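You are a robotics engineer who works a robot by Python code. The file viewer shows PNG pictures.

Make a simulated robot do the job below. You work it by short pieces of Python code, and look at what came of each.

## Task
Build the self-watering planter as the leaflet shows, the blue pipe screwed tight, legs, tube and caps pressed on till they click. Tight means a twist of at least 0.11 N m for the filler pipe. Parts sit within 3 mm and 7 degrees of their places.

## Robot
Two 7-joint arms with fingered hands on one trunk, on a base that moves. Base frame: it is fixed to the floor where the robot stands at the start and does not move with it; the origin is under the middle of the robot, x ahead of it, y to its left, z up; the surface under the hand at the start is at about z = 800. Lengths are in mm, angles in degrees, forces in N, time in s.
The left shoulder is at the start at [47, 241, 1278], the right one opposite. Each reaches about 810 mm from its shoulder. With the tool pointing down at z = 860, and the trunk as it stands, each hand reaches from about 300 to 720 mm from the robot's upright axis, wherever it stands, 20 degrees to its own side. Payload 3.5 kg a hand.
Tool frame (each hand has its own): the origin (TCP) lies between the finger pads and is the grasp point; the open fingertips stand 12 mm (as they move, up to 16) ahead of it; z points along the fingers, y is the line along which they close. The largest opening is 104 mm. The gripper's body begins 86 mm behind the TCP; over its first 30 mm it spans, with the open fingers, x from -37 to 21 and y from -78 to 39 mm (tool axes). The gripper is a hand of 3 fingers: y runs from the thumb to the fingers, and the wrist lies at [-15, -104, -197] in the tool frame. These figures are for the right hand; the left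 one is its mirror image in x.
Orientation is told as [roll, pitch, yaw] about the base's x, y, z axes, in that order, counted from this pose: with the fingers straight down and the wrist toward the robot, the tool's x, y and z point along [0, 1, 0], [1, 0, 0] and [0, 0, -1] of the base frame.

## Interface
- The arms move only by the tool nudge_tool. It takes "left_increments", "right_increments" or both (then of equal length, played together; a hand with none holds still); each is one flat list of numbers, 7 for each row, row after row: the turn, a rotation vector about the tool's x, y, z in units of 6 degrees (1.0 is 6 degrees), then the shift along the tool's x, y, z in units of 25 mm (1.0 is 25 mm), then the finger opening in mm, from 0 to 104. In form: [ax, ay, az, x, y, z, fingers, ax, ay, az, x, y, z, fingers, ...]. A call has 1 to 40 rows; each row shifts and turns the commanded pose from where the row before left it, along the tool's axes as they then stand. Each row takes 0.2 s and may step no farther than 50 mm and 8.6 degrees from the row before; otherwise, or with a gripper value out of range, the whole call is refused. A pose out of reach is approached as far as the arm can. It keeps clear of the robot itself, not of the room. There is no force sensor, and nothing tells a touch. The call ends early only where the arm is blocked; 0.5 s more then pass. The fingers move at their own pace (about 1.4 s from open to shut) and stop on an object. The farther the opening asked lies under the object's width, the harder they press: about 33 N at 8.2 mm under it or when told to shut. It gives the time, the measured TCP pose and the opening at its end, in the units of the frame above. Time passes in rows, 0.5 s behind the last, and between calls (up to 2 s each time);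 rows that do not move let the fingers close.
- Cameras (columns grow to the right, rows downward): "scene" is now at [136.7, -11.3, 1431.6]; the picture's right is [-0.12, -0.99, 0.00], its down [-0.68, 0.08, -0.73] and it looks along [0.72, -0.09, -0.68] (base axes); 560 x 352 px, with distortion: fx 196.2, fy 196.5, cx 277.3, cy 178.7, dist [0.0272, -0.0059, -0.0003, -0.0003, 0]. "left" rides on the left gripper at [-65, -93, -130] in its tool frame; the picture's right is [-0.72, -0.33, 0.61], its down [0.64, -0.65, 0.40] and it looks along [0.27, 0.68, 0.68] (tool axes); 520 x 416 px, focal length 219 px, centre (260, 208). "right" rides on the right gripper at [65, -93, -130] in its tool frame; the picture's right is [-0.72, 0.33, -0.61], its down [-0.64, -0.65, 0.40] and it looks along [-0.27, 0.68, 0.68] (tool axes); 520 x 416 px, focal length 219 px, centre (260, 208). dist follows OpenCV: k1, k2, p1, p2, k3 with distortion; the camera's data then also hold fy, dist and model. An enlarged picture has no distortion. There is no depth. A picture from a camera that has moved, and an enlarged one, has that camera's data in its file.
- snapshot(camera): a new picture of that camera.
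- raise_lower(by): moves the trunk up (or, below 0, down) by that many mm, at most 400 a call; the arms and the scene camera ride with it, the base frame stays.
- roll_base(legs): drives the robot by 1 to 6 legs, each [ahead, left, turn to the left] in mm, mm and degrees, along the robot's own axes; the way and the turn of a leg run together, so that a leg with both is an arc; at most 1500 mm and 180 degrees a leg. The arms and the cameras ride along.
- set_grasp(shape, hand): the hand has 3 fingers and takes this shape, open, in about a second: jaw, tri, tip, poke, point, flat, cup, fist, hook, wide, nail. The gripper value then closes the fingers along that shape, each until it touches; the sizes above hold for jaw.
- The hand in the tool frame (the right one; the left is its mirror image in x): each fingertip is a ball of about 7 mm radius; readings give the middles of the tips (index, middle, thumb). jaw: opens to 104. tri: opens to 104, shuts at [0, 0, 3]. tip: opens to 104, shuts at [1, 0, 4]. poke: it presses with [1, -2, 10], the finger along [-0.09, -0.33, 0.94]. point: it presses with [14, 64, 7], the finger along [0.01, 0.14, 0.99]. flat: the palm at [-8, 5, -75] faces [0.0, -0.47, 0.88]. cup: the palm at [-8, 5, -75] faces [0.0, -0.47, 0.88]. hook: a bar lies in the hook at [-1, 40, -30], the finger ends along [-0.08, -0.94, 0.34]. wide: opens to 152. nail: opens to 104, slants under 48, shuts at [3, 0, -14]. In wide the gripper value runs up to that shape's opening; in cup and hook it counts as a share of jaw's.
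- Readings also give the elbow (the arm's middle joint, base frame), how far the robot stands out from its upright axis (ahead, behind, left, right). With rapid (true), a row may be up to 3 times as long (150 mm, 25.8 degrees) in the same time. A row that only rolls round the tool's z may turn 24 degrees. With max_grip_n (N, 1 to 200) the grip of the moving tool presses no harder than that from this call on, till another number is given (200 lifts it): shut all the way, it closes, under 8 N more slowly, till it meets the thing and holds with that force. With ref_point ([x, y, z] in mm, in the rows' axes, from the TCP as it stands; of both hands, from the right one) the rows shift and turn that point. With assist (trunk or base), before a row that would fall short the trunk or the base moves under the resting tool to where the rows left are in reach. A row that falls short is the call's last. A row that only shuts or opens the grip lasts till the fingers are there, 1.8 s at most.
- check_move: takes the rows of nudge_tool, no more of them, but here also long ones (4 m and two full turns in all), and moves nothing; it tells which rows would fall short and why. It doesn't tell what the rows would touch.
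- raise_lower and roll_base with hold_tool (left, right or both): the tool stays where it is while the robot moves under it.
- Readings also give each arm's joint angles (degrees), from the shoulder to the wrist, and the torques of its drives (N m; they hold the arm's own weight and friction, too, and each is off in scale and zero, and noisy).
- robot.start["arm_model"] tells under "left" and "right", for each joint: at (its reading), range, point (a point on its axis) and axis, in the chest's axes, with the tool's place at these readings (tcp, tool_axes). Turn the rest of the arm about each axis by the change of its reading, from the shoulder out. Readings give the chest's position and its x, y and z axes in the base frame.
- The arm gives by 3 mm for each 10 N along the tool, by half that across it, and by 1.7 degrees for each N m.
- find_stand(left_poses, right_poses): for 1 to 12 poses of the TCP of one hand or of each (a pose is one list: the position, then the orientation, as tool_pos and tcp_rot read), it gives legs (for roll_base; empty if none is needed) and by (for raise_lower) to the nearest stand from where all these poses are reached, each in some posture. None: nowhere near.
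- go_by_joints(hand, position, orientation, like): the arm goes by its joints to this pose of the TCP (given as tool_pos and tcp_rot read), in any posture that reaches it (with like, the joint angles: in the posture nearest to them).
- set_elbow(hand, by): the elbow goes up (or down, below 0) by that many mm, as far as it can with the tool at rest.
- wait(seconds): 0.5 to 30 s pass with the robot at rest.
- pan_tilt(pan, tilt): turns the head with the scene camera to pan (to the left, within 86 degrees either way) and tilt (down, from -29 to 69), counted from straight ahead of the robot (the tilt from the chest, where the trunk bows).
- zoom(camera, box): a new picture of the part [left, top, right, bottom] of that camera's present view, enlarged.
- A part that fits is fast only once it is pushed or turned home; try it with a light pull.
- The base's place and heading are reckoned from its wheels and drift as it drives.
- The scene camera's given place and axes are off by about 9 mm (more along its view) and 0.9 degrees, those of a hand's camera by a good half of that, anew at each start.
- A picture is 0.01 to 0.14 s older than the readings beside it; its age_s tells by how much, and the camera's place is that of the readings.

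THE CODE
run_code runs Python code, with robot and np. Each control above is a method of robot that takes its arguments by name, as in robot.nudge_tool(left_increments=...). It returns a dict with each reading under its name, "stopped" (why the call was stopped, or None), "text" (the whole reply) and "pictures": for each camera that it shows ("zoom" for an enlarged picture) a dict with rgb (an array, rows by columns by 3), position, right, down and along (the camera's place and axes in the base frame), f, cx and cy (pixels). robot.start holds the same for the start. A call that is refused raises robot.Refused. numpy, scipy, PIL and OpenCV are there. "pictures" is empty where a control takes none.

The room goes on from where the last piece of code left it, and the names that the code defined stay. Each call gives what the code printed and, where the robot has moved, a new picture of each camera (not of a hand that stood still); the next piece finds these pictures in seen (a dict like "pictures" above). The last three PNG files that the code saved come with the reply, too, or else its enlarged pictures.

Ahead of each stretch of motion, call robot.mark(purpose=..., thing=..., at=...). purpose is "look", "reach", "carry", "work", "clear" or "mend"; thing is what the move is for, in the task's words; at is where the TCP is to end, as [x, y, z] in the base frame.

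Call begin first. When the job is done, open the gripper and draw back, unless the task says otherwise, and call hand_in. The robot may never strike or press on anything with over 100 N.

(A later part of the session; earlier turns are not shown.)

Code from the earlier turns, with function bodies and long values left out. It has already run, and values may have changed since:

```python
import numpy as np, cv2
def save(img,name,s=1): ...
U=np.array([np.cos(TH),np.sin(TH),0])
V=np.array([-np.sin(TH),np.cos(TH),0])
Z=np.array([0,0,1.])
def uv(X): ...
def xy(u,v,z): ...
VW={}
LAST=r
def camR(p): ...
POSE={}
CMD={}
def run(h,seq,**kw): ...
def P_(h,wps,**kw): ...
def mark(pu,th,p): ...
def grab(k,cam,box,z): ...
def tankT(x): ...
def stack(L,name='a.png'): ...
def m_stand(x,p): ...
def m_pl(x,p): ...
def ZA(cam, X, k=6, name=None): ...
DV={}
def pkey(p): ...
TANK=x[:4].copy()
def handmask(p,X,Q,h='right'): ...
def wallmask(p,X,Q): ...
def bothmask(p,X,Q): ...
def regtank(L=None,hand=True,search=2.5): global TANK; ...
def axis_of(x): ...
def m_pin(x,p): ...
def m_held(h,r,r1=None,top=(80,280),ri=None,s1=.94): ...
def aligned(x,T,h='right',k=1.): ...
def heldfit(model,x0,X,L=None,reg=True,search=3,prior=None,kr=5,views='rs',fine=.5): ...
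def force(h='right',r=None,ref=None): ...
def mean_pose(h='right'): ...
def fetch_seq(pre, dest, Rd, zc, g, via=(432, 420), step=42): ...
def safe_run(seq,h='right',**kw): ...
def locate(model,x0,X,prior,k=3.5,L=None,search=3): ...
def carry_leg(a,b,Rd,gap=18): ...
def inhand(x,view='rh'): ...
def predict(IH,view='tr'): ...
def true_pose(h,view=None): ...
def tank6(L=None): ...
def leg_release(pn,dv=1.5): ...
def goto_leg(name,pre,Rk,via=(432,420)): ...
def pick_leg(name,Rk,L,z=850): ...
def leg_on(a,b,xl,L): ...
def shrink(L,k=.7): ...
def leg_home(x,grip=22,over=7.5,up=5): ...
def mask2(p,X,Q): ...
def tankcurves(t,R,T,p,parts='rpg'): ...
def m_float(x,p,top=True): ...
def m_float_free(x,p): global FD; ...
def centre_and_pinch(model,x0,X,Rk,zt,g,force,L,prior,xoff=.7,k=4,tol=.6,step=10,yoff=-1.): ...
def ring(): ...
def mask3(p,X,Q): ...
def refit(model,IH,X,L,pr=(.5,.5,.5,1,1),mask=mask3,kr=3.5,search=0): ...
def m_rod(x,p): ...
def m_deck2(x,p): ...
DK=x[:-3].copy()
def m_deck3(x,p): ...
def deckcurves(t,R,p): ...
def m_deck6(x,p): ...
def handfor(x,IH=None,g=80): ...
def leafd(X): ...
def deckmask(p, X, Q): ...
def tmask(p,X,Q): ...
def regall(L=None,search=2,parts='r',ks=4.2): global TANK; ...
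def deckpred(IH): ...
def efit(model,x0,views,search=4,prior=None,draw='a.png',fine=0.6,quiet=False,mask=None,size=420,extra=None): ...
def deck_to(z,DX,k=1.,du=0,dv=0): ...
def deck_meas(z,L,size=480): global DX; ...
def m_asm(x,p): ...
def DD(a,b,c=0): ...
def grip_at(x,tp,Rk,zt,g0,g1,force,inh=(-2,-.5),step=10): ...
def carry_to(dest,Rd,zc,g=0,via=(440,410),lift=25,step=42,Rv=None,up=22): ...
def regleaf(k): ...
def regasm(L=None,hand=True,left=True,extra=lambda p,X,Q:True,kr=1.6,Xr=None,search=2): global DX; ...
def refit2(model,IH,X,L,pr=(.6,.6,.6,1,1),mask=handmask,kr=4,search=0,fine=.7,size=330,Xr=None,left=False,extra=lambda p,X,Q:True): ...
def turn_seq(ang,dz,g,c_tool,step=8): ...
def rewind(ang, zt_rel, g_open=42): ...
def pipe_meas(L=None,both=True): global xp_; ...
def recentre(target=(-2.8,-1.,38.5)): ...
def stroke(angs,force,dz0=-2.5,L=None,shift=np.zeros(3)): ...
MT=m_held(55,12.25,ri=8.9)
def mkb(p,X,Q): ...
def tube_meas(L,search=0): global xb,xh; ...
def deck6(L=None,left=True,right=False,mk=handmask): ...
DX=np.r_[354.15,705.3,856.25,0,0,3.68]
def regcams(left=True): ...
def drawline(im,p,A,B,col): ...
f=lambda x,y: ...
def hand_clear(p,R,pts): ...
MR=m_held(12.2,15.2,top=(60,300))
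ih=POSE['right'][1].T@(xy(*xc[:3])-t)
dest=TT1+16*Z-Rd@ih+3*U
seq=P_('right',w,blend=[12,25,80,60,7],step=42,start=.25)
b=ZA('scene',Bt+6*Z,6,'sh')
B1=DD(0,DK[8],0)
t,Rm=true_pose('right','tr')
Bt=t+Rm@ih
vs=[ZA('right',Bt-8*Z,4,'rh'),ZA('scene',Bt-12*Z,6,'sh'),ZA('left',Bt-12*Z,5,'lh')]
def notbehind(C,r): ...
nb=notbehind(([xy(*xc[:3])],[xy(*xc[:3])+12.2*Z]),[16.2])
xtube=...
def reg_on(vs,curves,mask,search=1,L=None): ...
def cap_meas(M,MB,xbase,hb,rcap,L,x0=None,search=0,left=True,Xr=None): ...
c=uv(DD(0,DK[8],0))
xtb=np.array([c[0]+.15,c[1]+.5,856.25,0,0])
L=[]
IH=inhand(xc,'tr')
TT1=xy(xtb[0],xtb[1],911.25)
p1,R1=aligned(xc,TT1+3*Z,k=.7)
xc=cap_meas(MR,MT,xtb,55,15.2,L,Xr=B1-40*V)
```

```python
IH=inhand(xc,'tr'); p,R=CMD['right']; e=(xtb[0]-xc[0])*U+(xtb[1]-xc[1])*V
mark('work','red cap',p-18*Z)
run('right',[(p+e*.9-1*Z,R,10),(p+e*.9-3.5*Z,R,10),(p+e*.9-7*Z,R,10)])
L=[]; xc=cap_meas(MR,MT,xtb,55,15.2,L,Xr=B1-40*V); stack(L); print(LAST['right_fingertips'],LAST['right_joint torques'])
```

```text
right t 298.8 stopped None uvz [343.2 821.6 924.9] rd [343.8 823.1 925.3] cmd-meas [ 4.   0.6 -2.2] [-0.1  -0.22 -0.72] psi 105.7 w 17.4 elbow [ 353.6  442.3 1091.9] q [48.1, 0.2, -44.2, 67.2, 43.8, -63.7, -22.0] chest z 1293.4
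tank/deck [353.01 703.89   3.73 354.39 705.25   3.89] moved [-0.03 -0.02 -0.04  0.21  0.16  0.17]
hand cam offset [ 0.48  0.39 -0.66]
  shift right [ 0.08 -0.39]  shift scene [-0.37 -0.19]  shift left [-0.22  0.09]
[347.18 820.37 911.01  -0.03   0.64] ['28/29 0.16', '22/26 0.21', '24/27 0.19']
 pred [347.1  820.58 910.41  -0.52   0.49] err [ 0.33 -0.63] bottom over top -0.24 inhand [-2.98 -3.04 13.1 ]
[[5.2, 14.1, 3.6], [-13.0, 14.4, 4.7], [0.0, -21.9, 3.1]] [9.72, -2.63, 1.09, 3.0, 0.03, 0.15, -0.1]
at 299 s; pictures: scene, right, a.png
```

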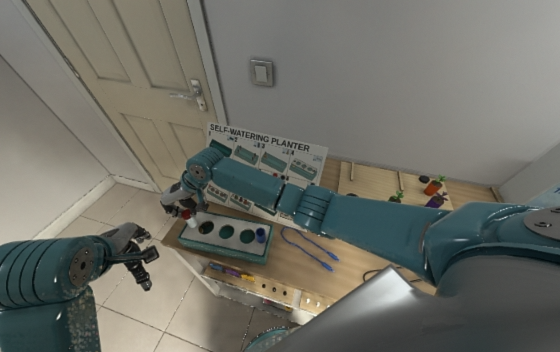

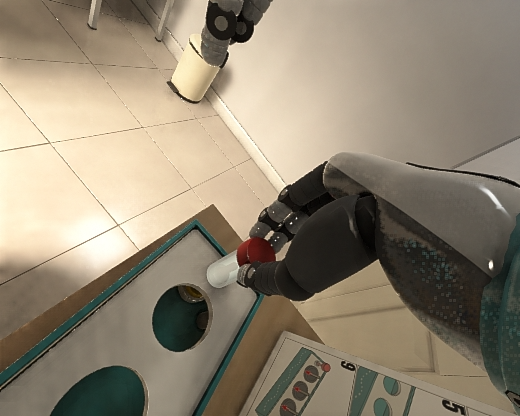

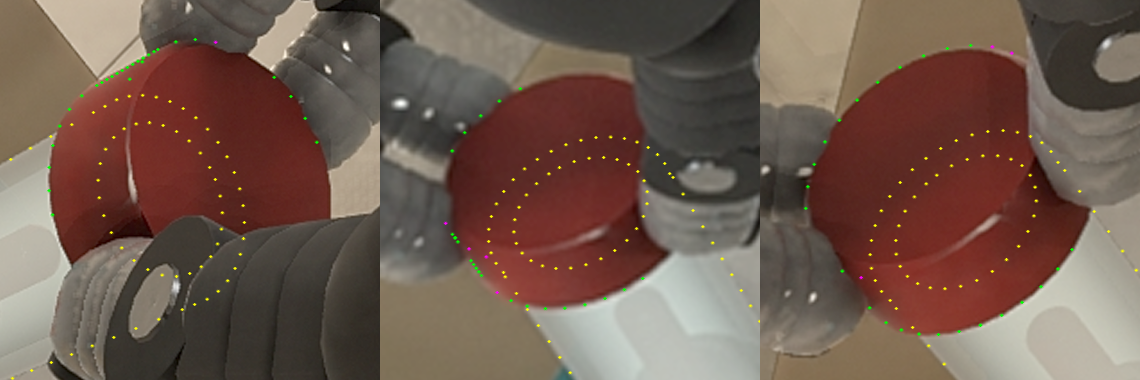

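```python
p,R=CMD['right']; e=-0.35*U+0.95*V
run('right',[(p+3.2*Z,R,10),(p+3.2*Z+e,R,10),(p+1.5*Z+e,R,10),(p-.5*Z+e,R,10)])
L=[]; xc=cap_meas(MR,MT,xtb,55,15.2,L,Xr=B1-40*V); stack(L); print(LAST['right_fingertips'],LAST['right_joint torques'])
```

```text
right t 300.1 stopped None uvz [343.  822.7 922.9] rd [344.  822.9 922.8] cmd-meas [ 3.8  0.4 -0.8] [ 0.08 -0.25 -0.62] psi 105.6 w 17.5 elbow [ 353.4  442.7 1092.5] q [48.1, -0.1, -44.3, 66.5, 43.7, -63.4, -22.2] chest z 1293.3
tank/deck [353.03 703.95   3.76 354.16 705.26   3.73] moved [ 0.02  0.06  0.03 -0.22  0.   -0.16]
hand cam offset [ 0.05 -0.21 -1.09]
  shift right [ 0.25 -0.5 ]  shift scene [-0.41 -0.36]  shift left [-0.27 -0.04]
[346.82 820.81 907.67  -1.16   1.28] ['30/30 0.19', '24/29 0.19', '25/29 0.16']
 pred [346.54 821.02 908.02  -0.49   0.67] err [-0.03 -0.19] bottom over top -3.58 inhand [-3.17 -3.12 14.06]
[[5.2, 14.1, 3.6], [-13.0, 14.4, 4.7], [0.0, -21.9, 3.1]] [11.43, -2.49, 1.83, 4.73, 0.2, 0.59, -0.02]
at 300 s; pictures: scene, a.png
```

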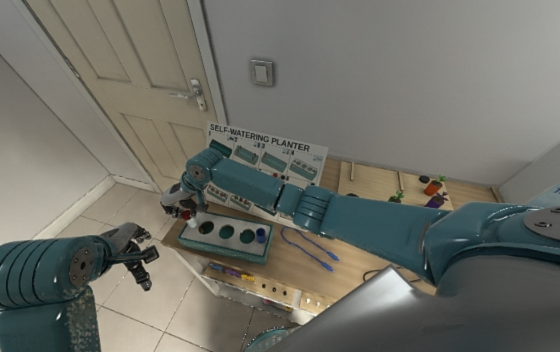

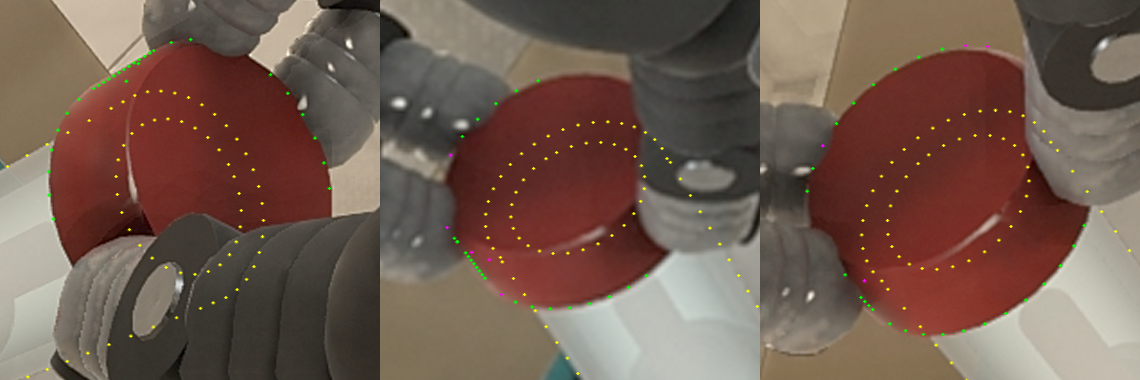

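```python
IH=inhand(xc,'tr'); p,R=CMD['right']
run('right',[(p-3*Z,R,10),(p-6*Z,R,10),(p-9*Z,R,10),(p-11.5*Z,R,10)])
regcams(); L=[]; deck6(L); DX0=DX.copy()
xc=cap_meas(MR,MT,xtb,55,15.2,L,Xr=B1-40*V,search=1.5); DX=DX0; stack(L); print(LAST['right_fingertips'],LAST['right_joint torques'])
```

```text
right t 301.0 stopped None uvz [342.  823.9 917. ] rd [342.9 824.6 915.3] cmd-meas [ 4.9 -0.8 -6.3] [-0.23 -0.22 -0.54] psi 105.5 w 17.7 elbow [ 353.2  440.8 1091.6] q [47.8, -0.4, -44.3, 65.4, 43.8, -62.2, -22.9] chest z 1294.7
deck6 [354.19 705.45 856.99  -0.47  -0.14   3.71] z at left boss, pipe 856.05 857.93
tank/deck [353.01 703.93   3.72 354.57 705.59   3.96] moved [-0.02 -0.02 -0.04  0.41  0.34  0.23]
hand cam offset [ 1.31 -0.37 -1.05]
  shift right [ 0.36 -0.37]  shift scene [-0.42 -0.21]  shift left [-0.54  0.01]
[347.03 821.56 903.17  -1.75   1.6 ] ['29/29 0.19', '25/28 0.15', '22/27 0.13']
 pred [347.02 821.93 901.73  -1.19   0.97] err [0.18 0.56] bottom over top -8.08 inhand [-3.08 -3.41 12.61]
[[5.2, 14.1, 3.6], [-12.3, 13.9, 3.2], [0.0, -21.9, 3.1]] [7.47, -2.24, -0.02, 2.11, -0.22, 0.17, -0.12]
at 301 s; pictures: scene, right, a.png
```

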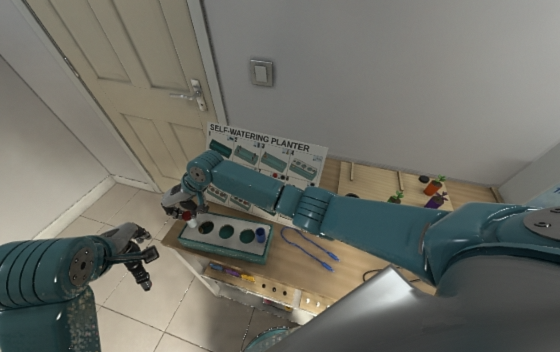

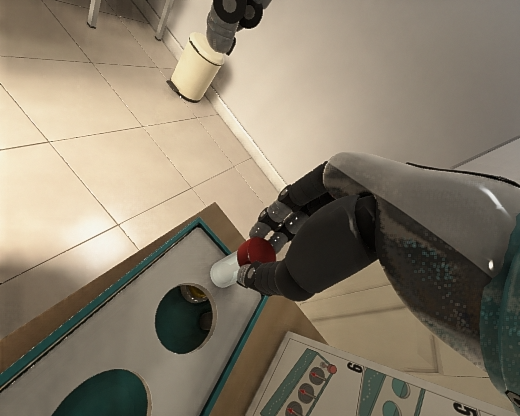

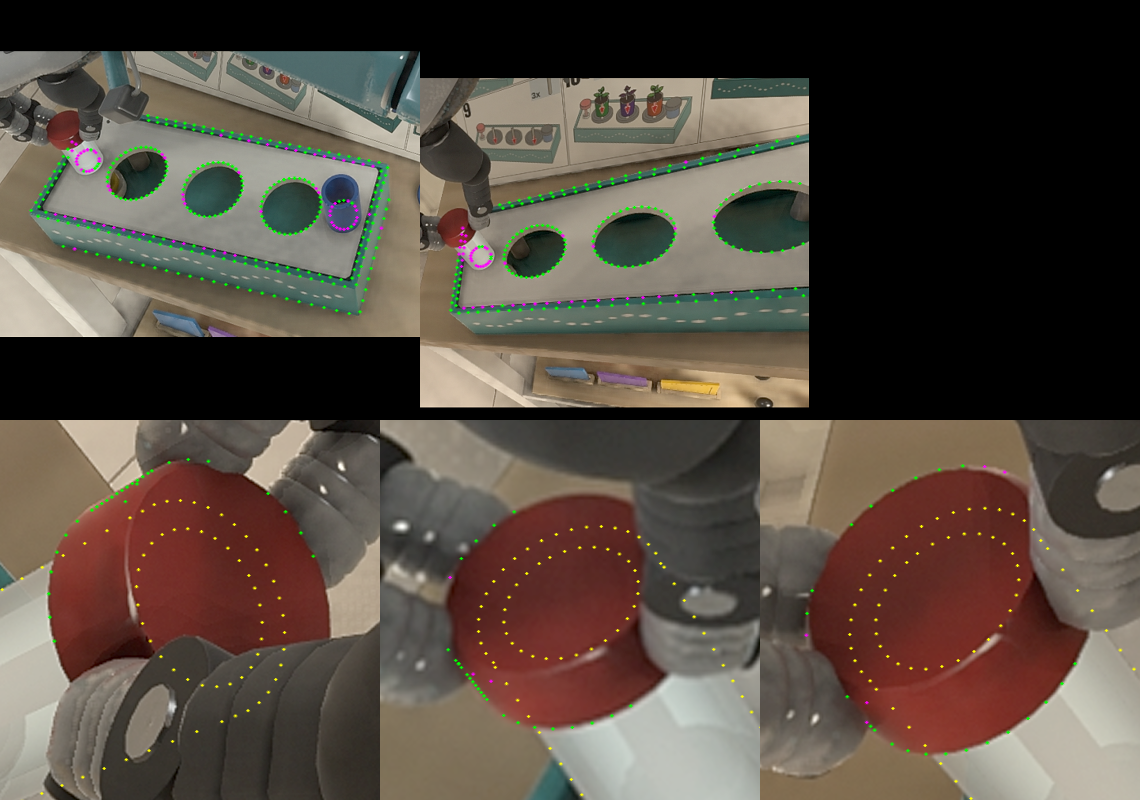

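```python
DX=np.r_[354.17,705.25,856.25,0,0,3.72]
p,R=CMD['right']
run('right',[(p+4*Z,R,10),(p+8*Z,R,10),(p+11.5*Z,R,10)])
regcams(); L=[]; x6=deck6(L); x0=np.r_[xc[:2],907,0,0]; Bt=xy(*x0[:3])
vs=[ZA('scene',Bt-10*Z,6,'sh'),ZA('left',Bt-10*Z,5.5,'lh')]
xh=efit(MR,x0,vs,search=2,prior=[.5,.5,3,1.5,1.5],mask=handmask,draw=L,size=380); stack(L); print(LAST['right_fingertips'],LAST['right_joint torques'])
```

```text
right t 302.2 stopped None uvz [341.9 822.6 922.6] rd [343.5 822.5 921.8] cmd-meas [ 5.   0.5 -0.4] [ 0.08 -0.32 -0.59] psi 105.6 w 17.2 elbow [ 354.1  445.  1091.5] q [48.1, -0.1, -44.2, 66.6, 43.7, -63.5, -22.1] chest z 1294.3
deck6 [354.23 705.41 856.2   -0.05  -0.09   3.67] z at left boss, pipe 856.09 856.3
[347.25 821.85 907.44  -0.13   0.35] ['18/21 0.18', '21/23 0.16']
[[5.2, 14.1, 3.6], [-12.3, 13.9, 3.2], [0.0, -21.9, 3.1]] [12.1, -3.22, 2.08, 4.89, 0.23, 0.6, 0.0]
at 302 s; pictures: scene, right, a.png
```

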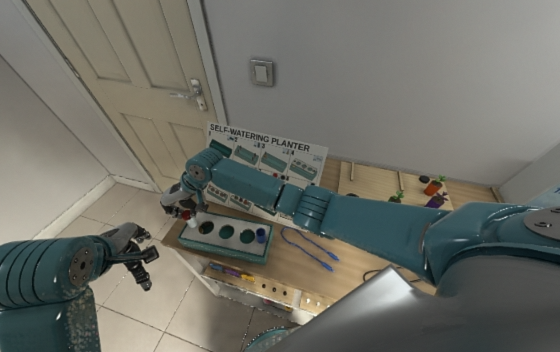

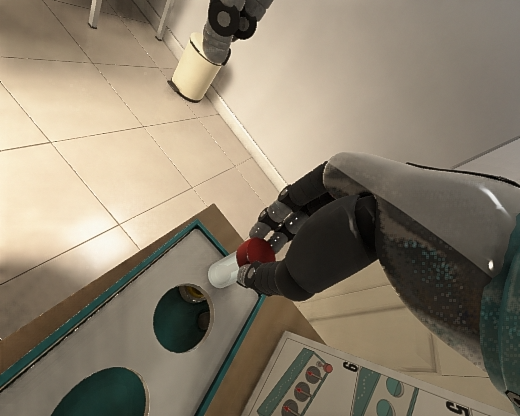

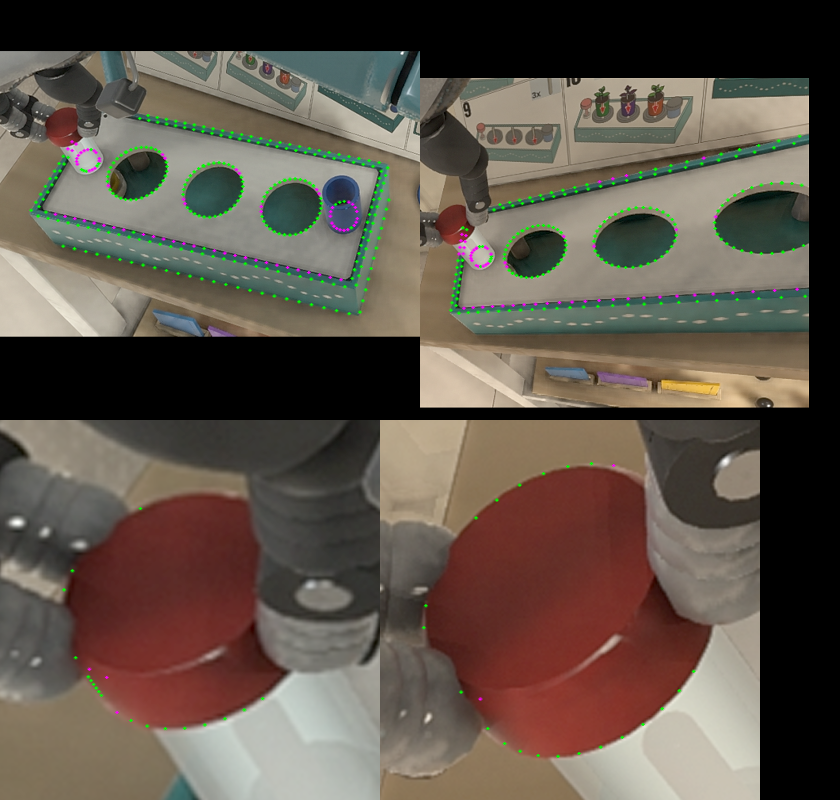

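```python
p,R=CMD['right']; pc0=p.copy(); e=-1.3*V+1.0*U
run('right',[(p-4*Z,R,10),(p-8*Z+.3*e,R,10),(p-12*Z+.7*e,R,10),(p-16*Z+e,R,10)])
regcams(); L=[]; x6=deck6(L); x0=np.r_[xc[:2],903,0,0]; Bt=xy(*x0[:3])
vs=[ZA('scene',Bt-10*Z,6,'sh'),ZA('left',Bt-10*Z,5.5,'lh')]
xh=efit(MR,x0,vs,search=2,prior=[.5,.5,3,1.5,1.5],mask=handmask,draw=L,size=380); stack(L); print(LAST['right_fingertips'],LAST['right_joint torques'])
```

```text
right t 303.4 stopped None uvz [341.5 823.8 915. ] rd [342.  824.1 915.9] cmd-meas [ 6.4 -2.  -8.9] [-0.57 -0.18 -0.59] psi 105.6 w 18.5 elbow [ 350.9  441.6 1089.5] q [47.6, -0.4, -44.3, 65.3, 43.8, -61.7, -23.2] chest z 1294.3
deck6 [354.1  705.28 857.18  -0.52   0.02   3.66] z at left boss, pipe 856.14 858.23
[347.29 821.83 901.93  -0.97   1.26] ['19/24 0.16', '25/26 0.15']
[[4.7, 13.3, 3.0], [-11.1, 13.7, 3.0], [-1.3, -22.5, 2.3]] [5.85, 0.48, -0.78, 0.39, -0.81, -0.77, -0.14]
at 303 s; pictures: scene, right, a.png
```

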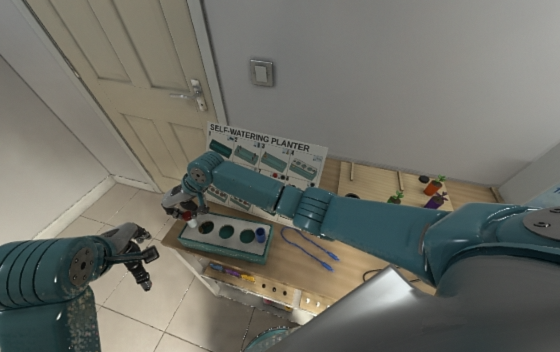

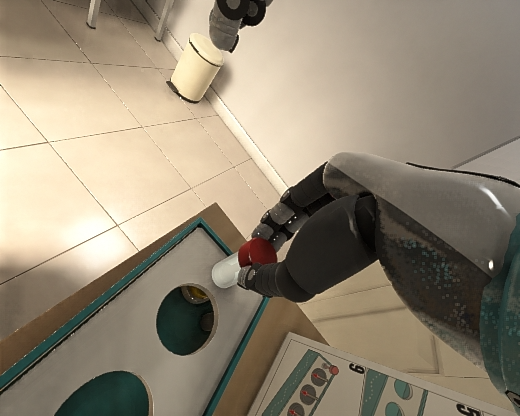

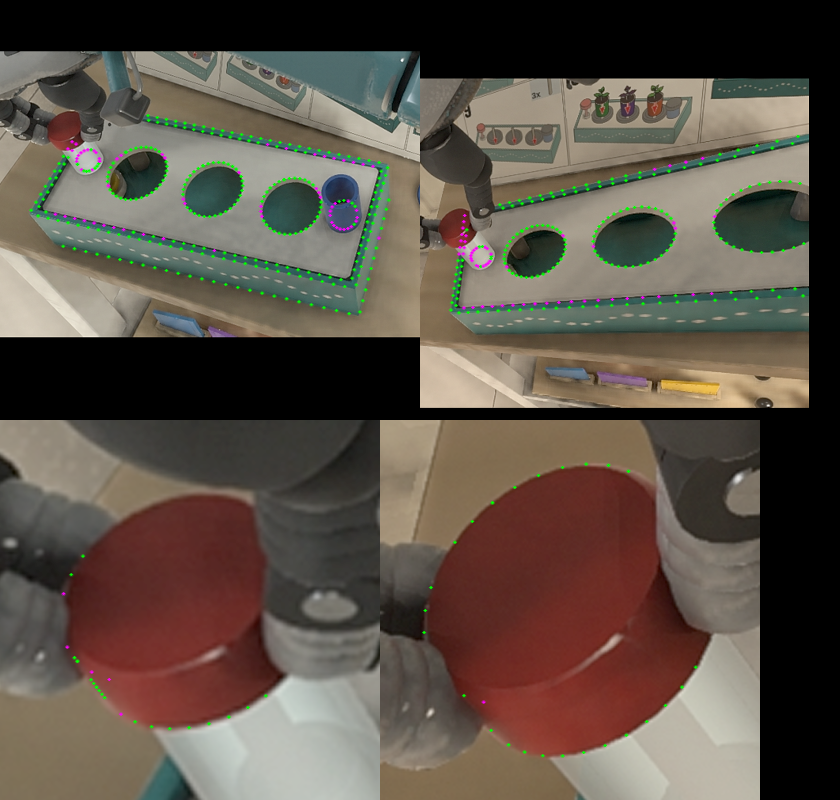

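```python
p,R=CMD['right']
run('right',[(p+5*Z-.4*e,R,10),(p+10*Z-.8*e,R,10),(p+15*Z-e,R,10)])
regcams(); L=[]; x6=deck6(L); x0=np.r_[xc[:2],906,0,0]; Bt=xy(*x0[:3])
vs=[ZA('scene',Bt-10*Z,6,'sh'),ZA('left',Bt-10*Z,5.5,'lh')]
xh=efit(MR,x0,vs,search=2,prior=[.5,.5,3,1.5,1.5],mask=handmask,draw=L,size=380); stack(L); print(LAST['right_fingertips'],LAST['right_joint torques'])
```

```text
right t 304.4 stopped None uvz [343.4 822.  919.8] rd [344.1 820.6 919.7] cmd-meas [3.4 1.2 1.3] [-0.02 -0.24 -0.67] psi 105.7 w 18.3 elbow [ 352.5  440.7 1088.3] q [47.7, 0.2, -44.1, 66.9, 43.7, -63.3, -22.3] chest z 1294.7
deck6 [354.22 704.72 856.27  -0.11  -0.05   3.69] z at left boss, pipe 856.05 856.5
[348.96 820.09 905.06   1.1   -0.99] ['18/23 0.21', '24/25 0.18']
[[4.7, 13.3, 3.0], [-10.4, 14.0, 4.0], [-2.2, -22.7, 3.6]] [11.35, -2.0, 2.11, 4.89, 0.06, 0.4, -0.03]
at 304 s; pictures: scene, right, a.png
```

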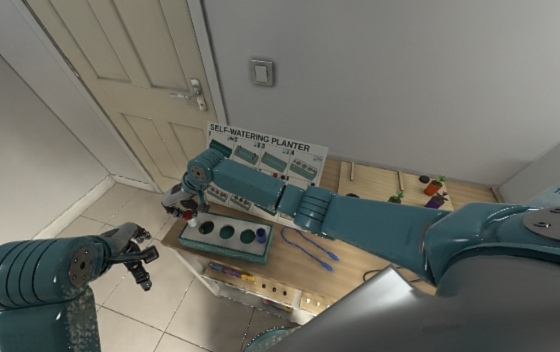

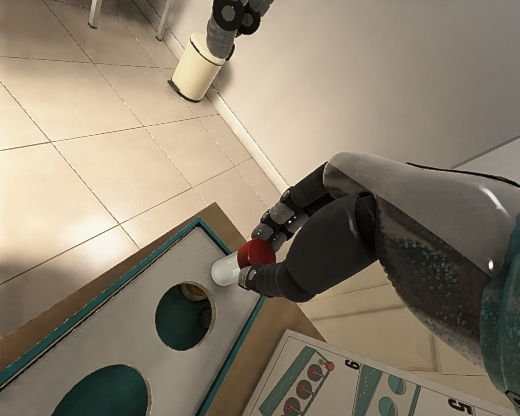

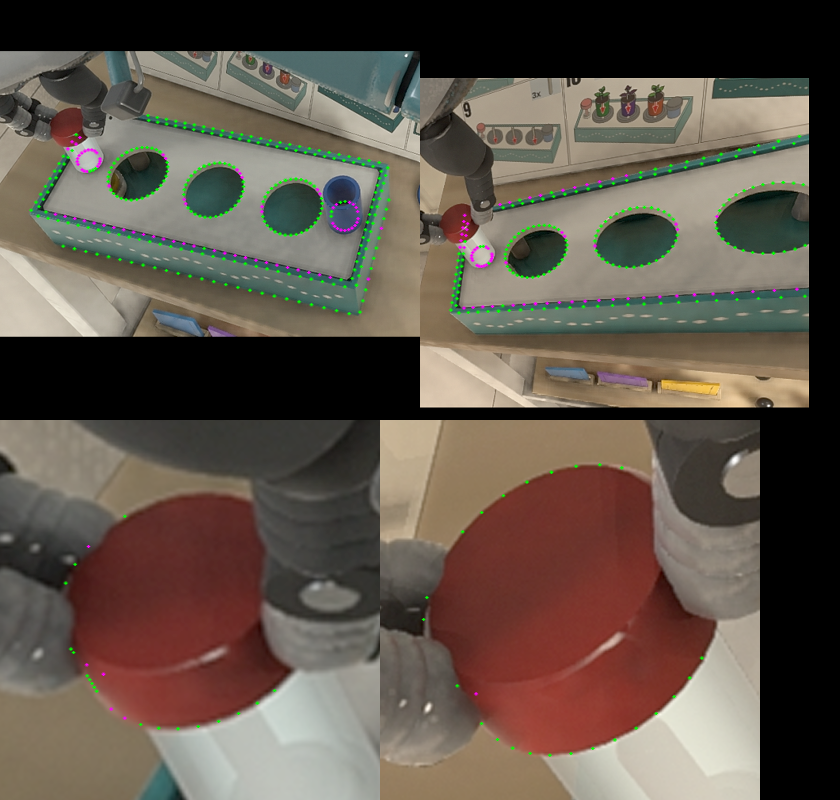

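```python
def both_meas(L,xt0,xc0,search=1.5):
    regasm(None,Xr=B1-40*V); C=xy(xt0[0],xt0[1],885)
    vs=[ZA('right',C,4,'rh'),ZA('scene',C,6,'sh'),ZA('left',C,5,'lh')]
    xc_=efit(MR,xc0,vs,search=search,prior=[1.5,1.5,2,2,2],mask=handmask,draw=L,size=330)
    Bt=xy(*xc_[:3]); nb=notbehind(([Bt],[Bt+12.2*Z]),[16.4])
    xt_=efit(m_held(55,12.25,top=None,s1=.8),xt0,vs,search=search,prior=[1,1,3,2,2],mask=lambda p,X,Q:handmask(p,X,Q)&nb(p,X,Q),draw=L,size=330)
    top=xy(*xt_[:3])+55*axis_of(xt_); print('tube top',uv(top),'cap bottom - tube top',(uv(Bt)-uv(top)).round(2)); return xt_,xc_
L=[]; xt_,xc_=both_meas(L,xtb,xh); stack(L)
save(np.concatenate([VW['rh']['rgb'],VW['lh']['rgb']],1),'b.png',1.3)
```

```text
tank/deck [353.03 703.9    3.76 354.23 704.71   3.74] moved [ 0.03 -0.03  0.04  0.06 -0.54  0.02]
hand cam offset [ 0.15 -1.36 -0.05]
[348.24 818.83 906.45   0.27   0.73] ['30/30 0.18', '23/30 0.28', '26/28 0.19']
[346.77 819.99 860.61   1.47  -1.17] ['28/28 0.08', '30/30 0.19', '33/33 0.10']
tube top [348.2 818.9 915.6] cap bottom - tube top [ 0.  -0.1 -9.1]
at 304 s; pictures: a.png, b.png
```

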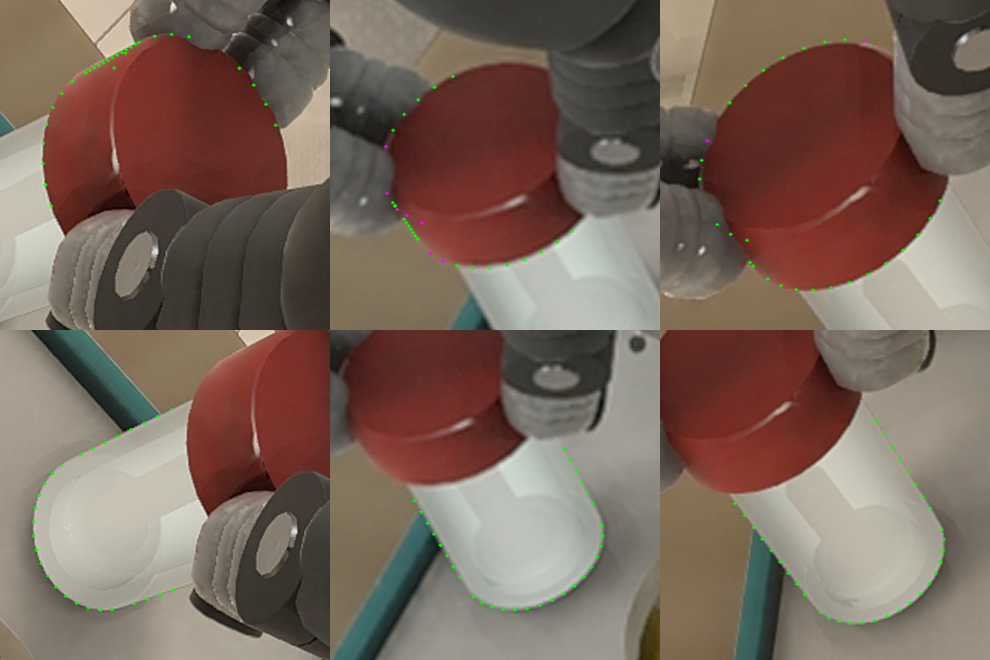

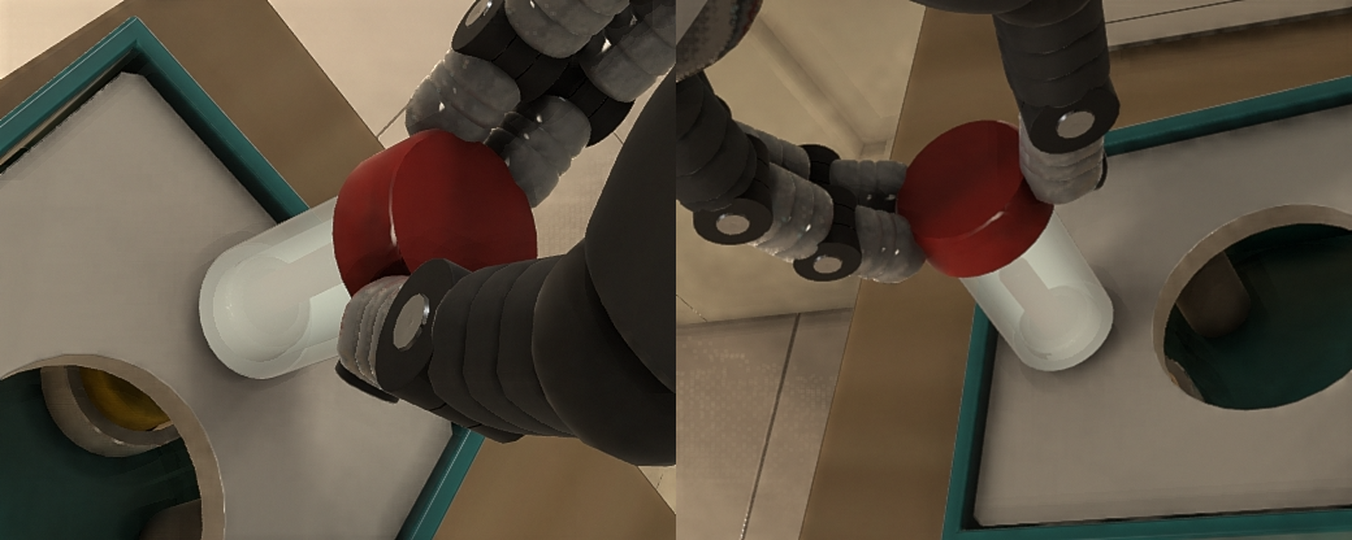

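```python
c=uv(DD(0,DK[8],0)); xtb=np.array([c[0]+.15,c[1]+.5,856.25,0,0]); T1=xy(xtb[0],xtb[1],856.25); print(xtb)
p,R=CMD['right']; p1,R1=aligned(xt_,T1+9.3*Z,k=.85); print(uv(p),uv(p1))
mark('mend','clear tube',p1)
run('right',[(p+3.5*Z+(p1-p)*[.3,.3,0],R,10),(p1,R1,10)])
L=[]; xt_,xc_=both_meas(L,np.r_[xtb[:2],865.5,0,0],np.r_[xtb[:2],911.4,0,0]); stack(L); c=uv(DD(0,DK[8],0)); print('boss',c[0]+.15,c[1]+.5)
```

```text
[346.85 820.6  856.25   0.     0.  ]
[346.9 823.1 921.2] [345.6 824.8 926. ]
right t 305.3 stopped None uvz [340.6 824.4 925.4] rd [342.8 823.4 925.4] cmd-meas [5.  0.4 0.7] [-0.2   0.13 -0.61] psi 105.6 w 18.3 elbow [ 353.3  445.4 1095.2] q [48.6, -0.6, -45.1, 67.1, 41.7, -64.6, -20.7] chest z 1294.8
tank/deck [353.06 703.86   3.76 354.27 704.67   3.74] moved [ 0.03 -0.05 -0.    0.05 -0.04 -0.  ]
hand cam offset [ 0.94 -1.28 -0.11]
[346.65 821.31 912.21  -1.67   1.61] ['29/30 0.15', '21/29 0.29', '25/28 0.17']
[347.56 821.28 866.33  -0.87   0.51] ['28/28 0.08', '29/29 0.17', '32/32 0.11']
tube top [346.7 821.8 921.3] cap bottom - tube top [ 0.  -0.5 -9.1]
boss 346.84999999999997 820.5
at 305 s; pictures: scene, right, a.png
```

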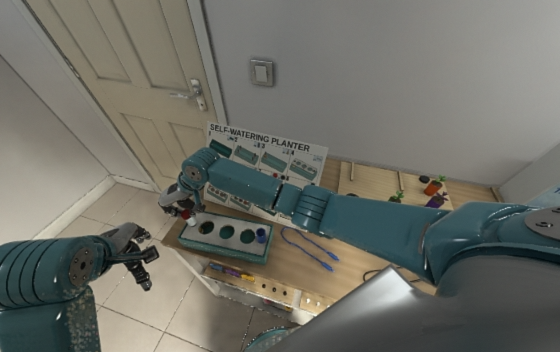

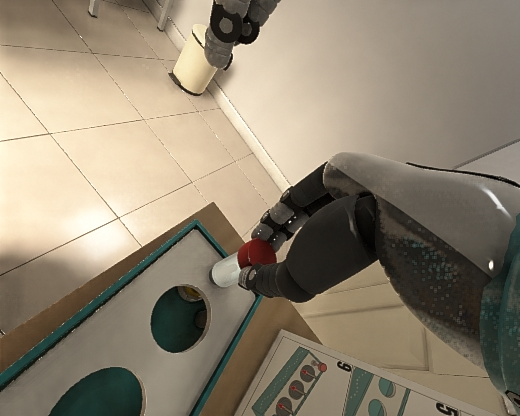

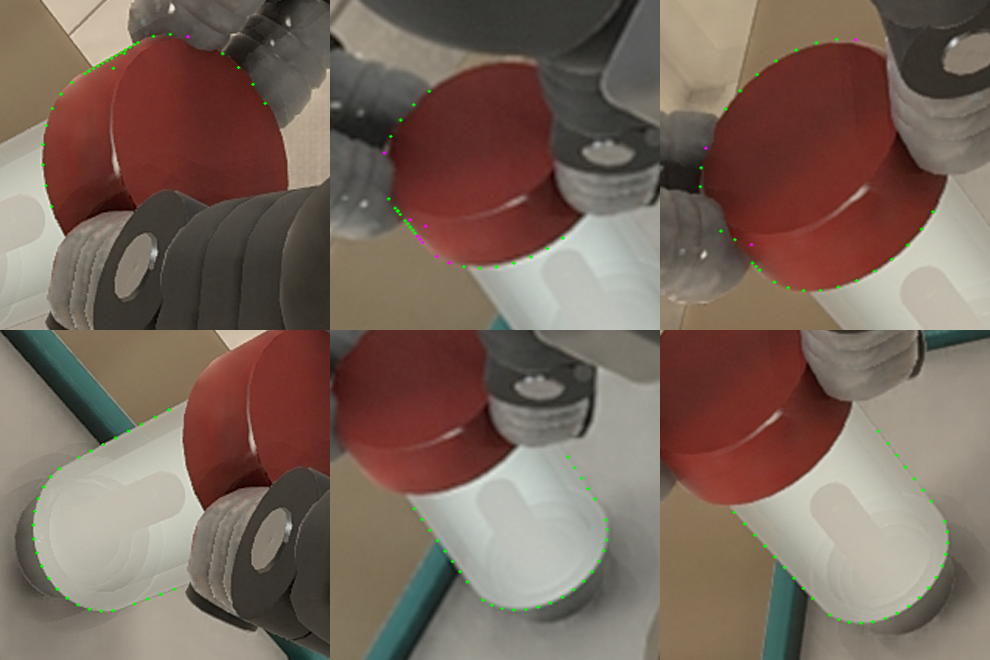

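```python
xtb[:2]=c[0]+.15,c[1]+.5; T1=xy(xtb[0],xtb[1],856.25)
p1,R1=aligned(xt_,T1+8.8*Z,k=.8)
run('right',[(p1,R1,10),(p1-2.5*Z,R1,10),(p1-6.5*Z,R1,10)])
L=[]; xt_,xc_=both_meas(L,np.r_[xtb[:2],858.5,0,0],np.r_[xtb[:2],904.4,0,0]); stack(L); c=uv(DD(0,DK[8],0)); print('boss',c[0]+.15,c[1]+.5,LAST['right_joint torques'])
```

```text
right t 306.3 stopped None uvz [342.4 822.1 918.2] rd [342.9 822.7 917.9] cmd-meas [3.2 1.5 0.1] [ 0.02  0.18 -0.57] psi 105.6 w 18.3 elbow [ 352.5  442.6 1092.6] q [48.0, -0.4, -44.8, 66.3, 42.5, -63.4, -21.8] chest z 1294.8
tank/deck [353.04 703.95   3.76 354.24 704.7    3.72] moved [-0.03  0.09  0.   -0.03  0.03 -0.01]
hand cam offset [ 0.61  0.22 -0.56]
[347.17 820.84 904.45  -1.51   1.13] ['30/30 0.17', '21/23 0.27', '23/24 0.19']
[347.07 820.79 858.85  -0.13   0.28] ['28/28 0.05', '29/29 0.15', '33/33 0.11']
tube top [346.9 821.1 913.9] cap bottom - tube top [ 0.3 -0.3 -9.5]
boss 346.84999999999997 820.6 [12.11, -3.35, 1.89, 4.54, 0.16, 0.57, -0.02]
at 307 s; pictures: scene, right, a.png
```

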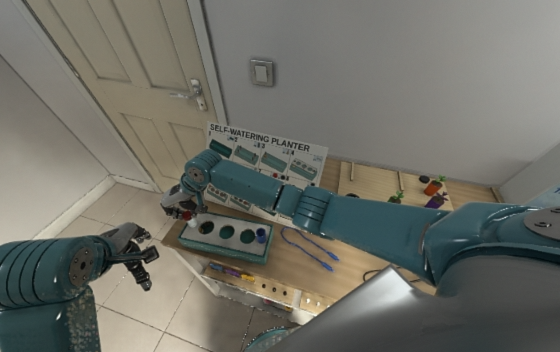

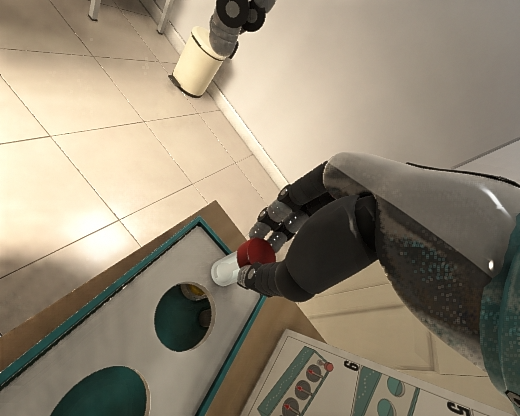

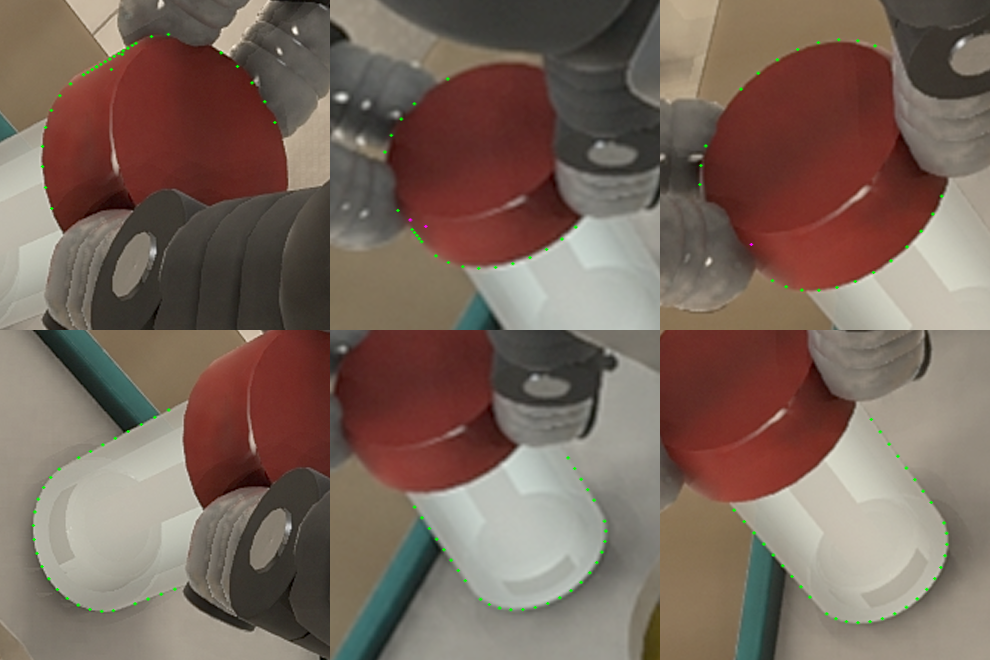

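```python
p,R=CMD['right']; pc1=p.copy(); e=-1.5*V+1.2*U; DX1=DX.copy()
mark('work','clear tube',p-13*Z)
run('right',[(p-3*Z,R,10),(p-6.5*Z+.35*e,R,10),(p-10*Z+.7*e,R,10),(p-13*Z+e,R,10)])
def state_meas(L,zt0):
    regcams(); x6=deck6(None); t,Rq=tankT(x6); Bq=t+Rq@[0,DK[8],0]
    ZA('right',B1-40*V,1.6,'tr'); DV.pop(pkey(VW['tr']),None)
    y=efit(lambda d,p:[c+xy(*d) for c in m_asm(np.r_[TANK[0],TANK[1],800,TANK[3],x6],p)],[0,0,0],['tr'],search=2.5,prior=[1.5,1.5,1.5],draw=None,mask=handmask,quiet=True,fine=.7)
    DV[pkey(VW['tr'])]=np.r_[camR(VW['tr']).T@xy(*(-y)),0,0,0]
    C=xy(xtb[0],xtb[1],885); vs=[ZA('right',C,4,'rh'),ZA('scene',C,6,'sh'),ZA('left',C,5,'lh')]
    xc_=efit(MR,[xtb[0],xtb[1],zt0+45.8,0,0],vs,search=1.5,prior=[1.5,1.5,2,2,2],mask=handmask,draw=None)
    Bt=xy(*xc_[:3]); nb=notbehind(([Bt],[Bt+12.2*Z]),[16.4])
    xt_=efit(m_held(55,12.25,top=None,s1=.8),[xtb[0],xtb[1],zt0,0,0],vs,search=1.5,prior=[1,1,3,2,2],mask=lambda p,X,Q:handmask(p,X,Q)&nb(p,X,Q),draw=L,size=330)
    a_=Rq[:,2]; print('tube bottom - boss base',(xt_[:3]-uv(Bq)).round(2),'deck tilt u,v',np.degrees([a_@U,a_@V]).round(2),'cap depth',round(xt_[2]+55-xc_[2],2),LAST['right_joint torques']); return xt_
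L=[]; state_meas(L,856.3); stack(L)
```

```text
right t 307.6 stopped None uvz [340.7 823.5 915.4] rd [342.8 823.9 913.7] cmd-meas [  6.2  -1.4 -10.1] [-0.54  0.23 -0.67] psi 105.7 w 18.5 elbow [ 349.2  442.7 1089.6] q [47.7, -0.6, -44.8, 65.4, 42.5, -62.1, -22.5] chest z 1294.9
deck6 [354.25 705.03 857.52  -0.83  -0.2    3.66] z at left boss, pipe 855.83 859.21
[346.74 821.35 902.52  -1.31   1.89] ['27/28 0.16', '21/24 0.19', '23/27 0.15']
[346.72 820.8  856.62  -0.22   0.94] ['29/29 0.05', '28/28 0.09', '32/32 0.06']
tube bottom - boss base [-0.18  0.4   0.82] deck tilt u,v [-0.25  0.82] cap depth 9.1 [5.48, -0.67, -0.85, 0.2, -0.43, -0.63, -0.14]
at 308 s; pictures: scene, right, a.png
```

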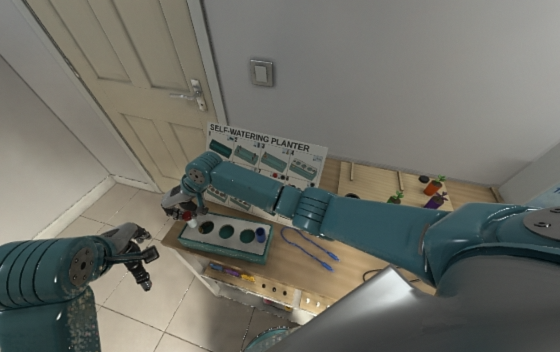

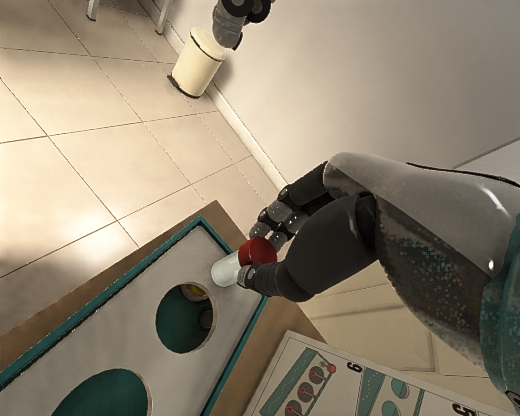

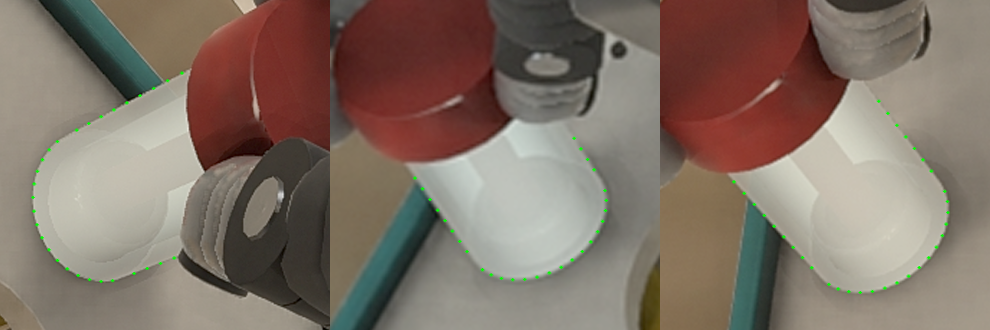

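```python
p,R=CMD['right']
run('right',[(pc1-9*Z+.6*e,R,10),(pc1-5*Z+.25*e,R,10),(pc1-2.2*Z+.1*e+.3*V,R,10),(pc1+0*Z+.5*V,R,10)])
L=[]; state_meas(L,858.5); stack(L)
```

```text
right t 308.8 stopped None uvz [341.4 822.8 917. ] rd [341.2 824.2 916.1] cmd-meas [4.2 1.3 1.3] [ 0.09  0.23 -0.64] psi 105.7 w 18.6 elbow [ 349.5  441.8 1091.1] q [48.1, -0.6, -44.8, 65.8, 42.5, -63.2, -22.0] chest z 1293.7
deck6 [353.9  705.35 856.39   0.12  -0.37   3.63] z at left boss, pipe 856.64 856.15
[346.38 821.05 903.19  -0.88   0.78] ['28/29 0.19', '17/23 0.31', '23/25 0.17']
[346.51 821.11 857.44  -0.2    0.37] ['27/27 0.04', '28/28 0.12', '33/33 0.08']
tube bottom - boss base [-0.09  0.41  0.84] deck tilt u,v [-0.36 -0.14] cap depth 9.25 [12.87, -3.95, 2.36, 5.24, 0.27, 0.87, 0.07]
at 309 s; pictures: scene, a.png
```

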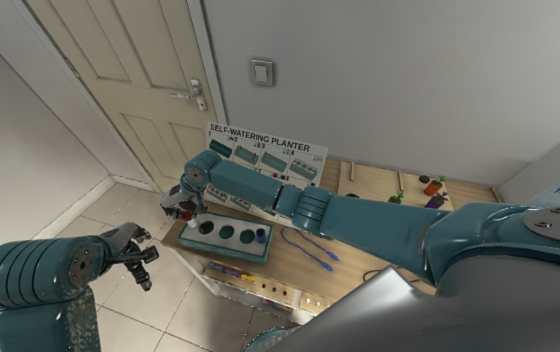

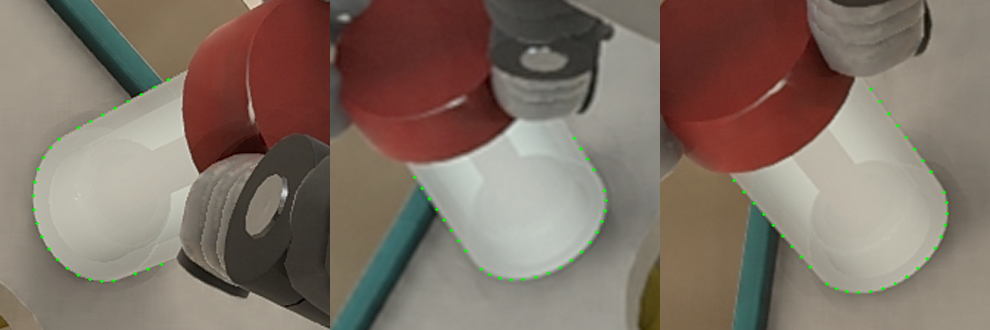

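```python
p,R=CMD['right']
run('right',[(p+1.6*Z-.2*V,R,10)])
L=[]; state_meas(L,858.9); stack(L)
```

```text
right t 309.3 stopped None uvz [343.2 822.5 918.9] rd [342.2 822.3 919. ] cmd-meas [2.5 1.3 1. ] [-0.03  0.25 -0.5 ] psi 105.5 w 18.1 elbow [ 351.5  443.9 1091.9] q [48.1, -0.5, -44.7, 66.4, 42.5, -63.5, -21.7] chest z 1293.8
deck6 [354.02 705.35 857.62   0.73  -0.67   3.71] z at left boss, pipe 859.1 856.14
[346.36 820.76 905.46  -1.62   0.6 ] ['28/30 0.19', '22/25 0.25', '21/24 0.20']
[346.63 821.24 859.68  -0.58  -0.43] ['28/28 0.11', '29/29 0.09', '33/33 0.11']
tube bottom - boss base [0.13 0.54 0.58] deck tilt u,v [-0.62 -0.77] cap depth 9.22 [13.52, -3.33, 2.53, 5.93, 0.28, 0.95, 0.02]
at 309 s; pictures: scene, a.png
```

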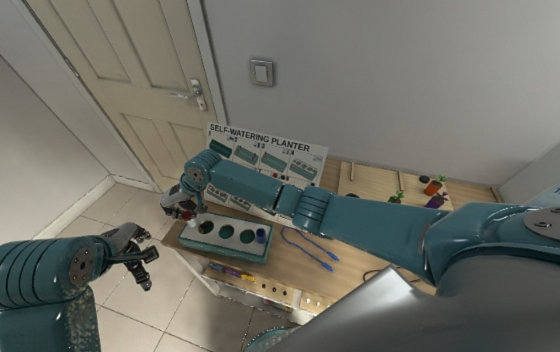

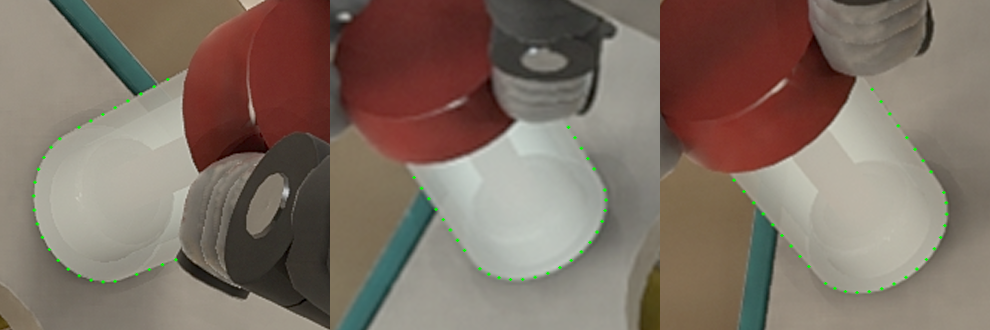

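```python
regcams(left=False); L=[]
grab('s9','scene',[385,160,478,250],6)
sK=ZA('scene',xy(790,28,830),6,'sK'); save(sK['rgb'],'b.png',2)
xK=efit(m_stand,[826.5,30,808,820.1,17.7],['sK','r14','s5b'],search=2,prior=[3,3,.01,.3,1],draw=L,size=280)
xO=efit(m_pl,[757,24,808,866,16,18.76],['sK','s5b'],search=3,prior=[3,3,.01,.3,.2,.2],draw=L,size=280)
xP=efit(m_pl,[672,39,808,866,16,18.76],['s9','s5b'],search=3,prior=[3,3,.01,.3,.2,.2],draw=L,size=280)
stack(L); save(VW['s9']['rgb'],'c.png',1.6)
```

```text
[826.13  29.48 808.   820.14  18.  ] ['60/72 0.21', '32/39 0.23', '61/72 0.17']
[756.31  24.52 808.   865.82  16.4   18.43] ['64/72 0.24', '59/72 0.23']
[672.98  38.48 808.   865.77  16.12  18.82] ['49/72 0.15', '55/72 0.15']
at 309 s; pictures: b.png, a.png, c.png
```

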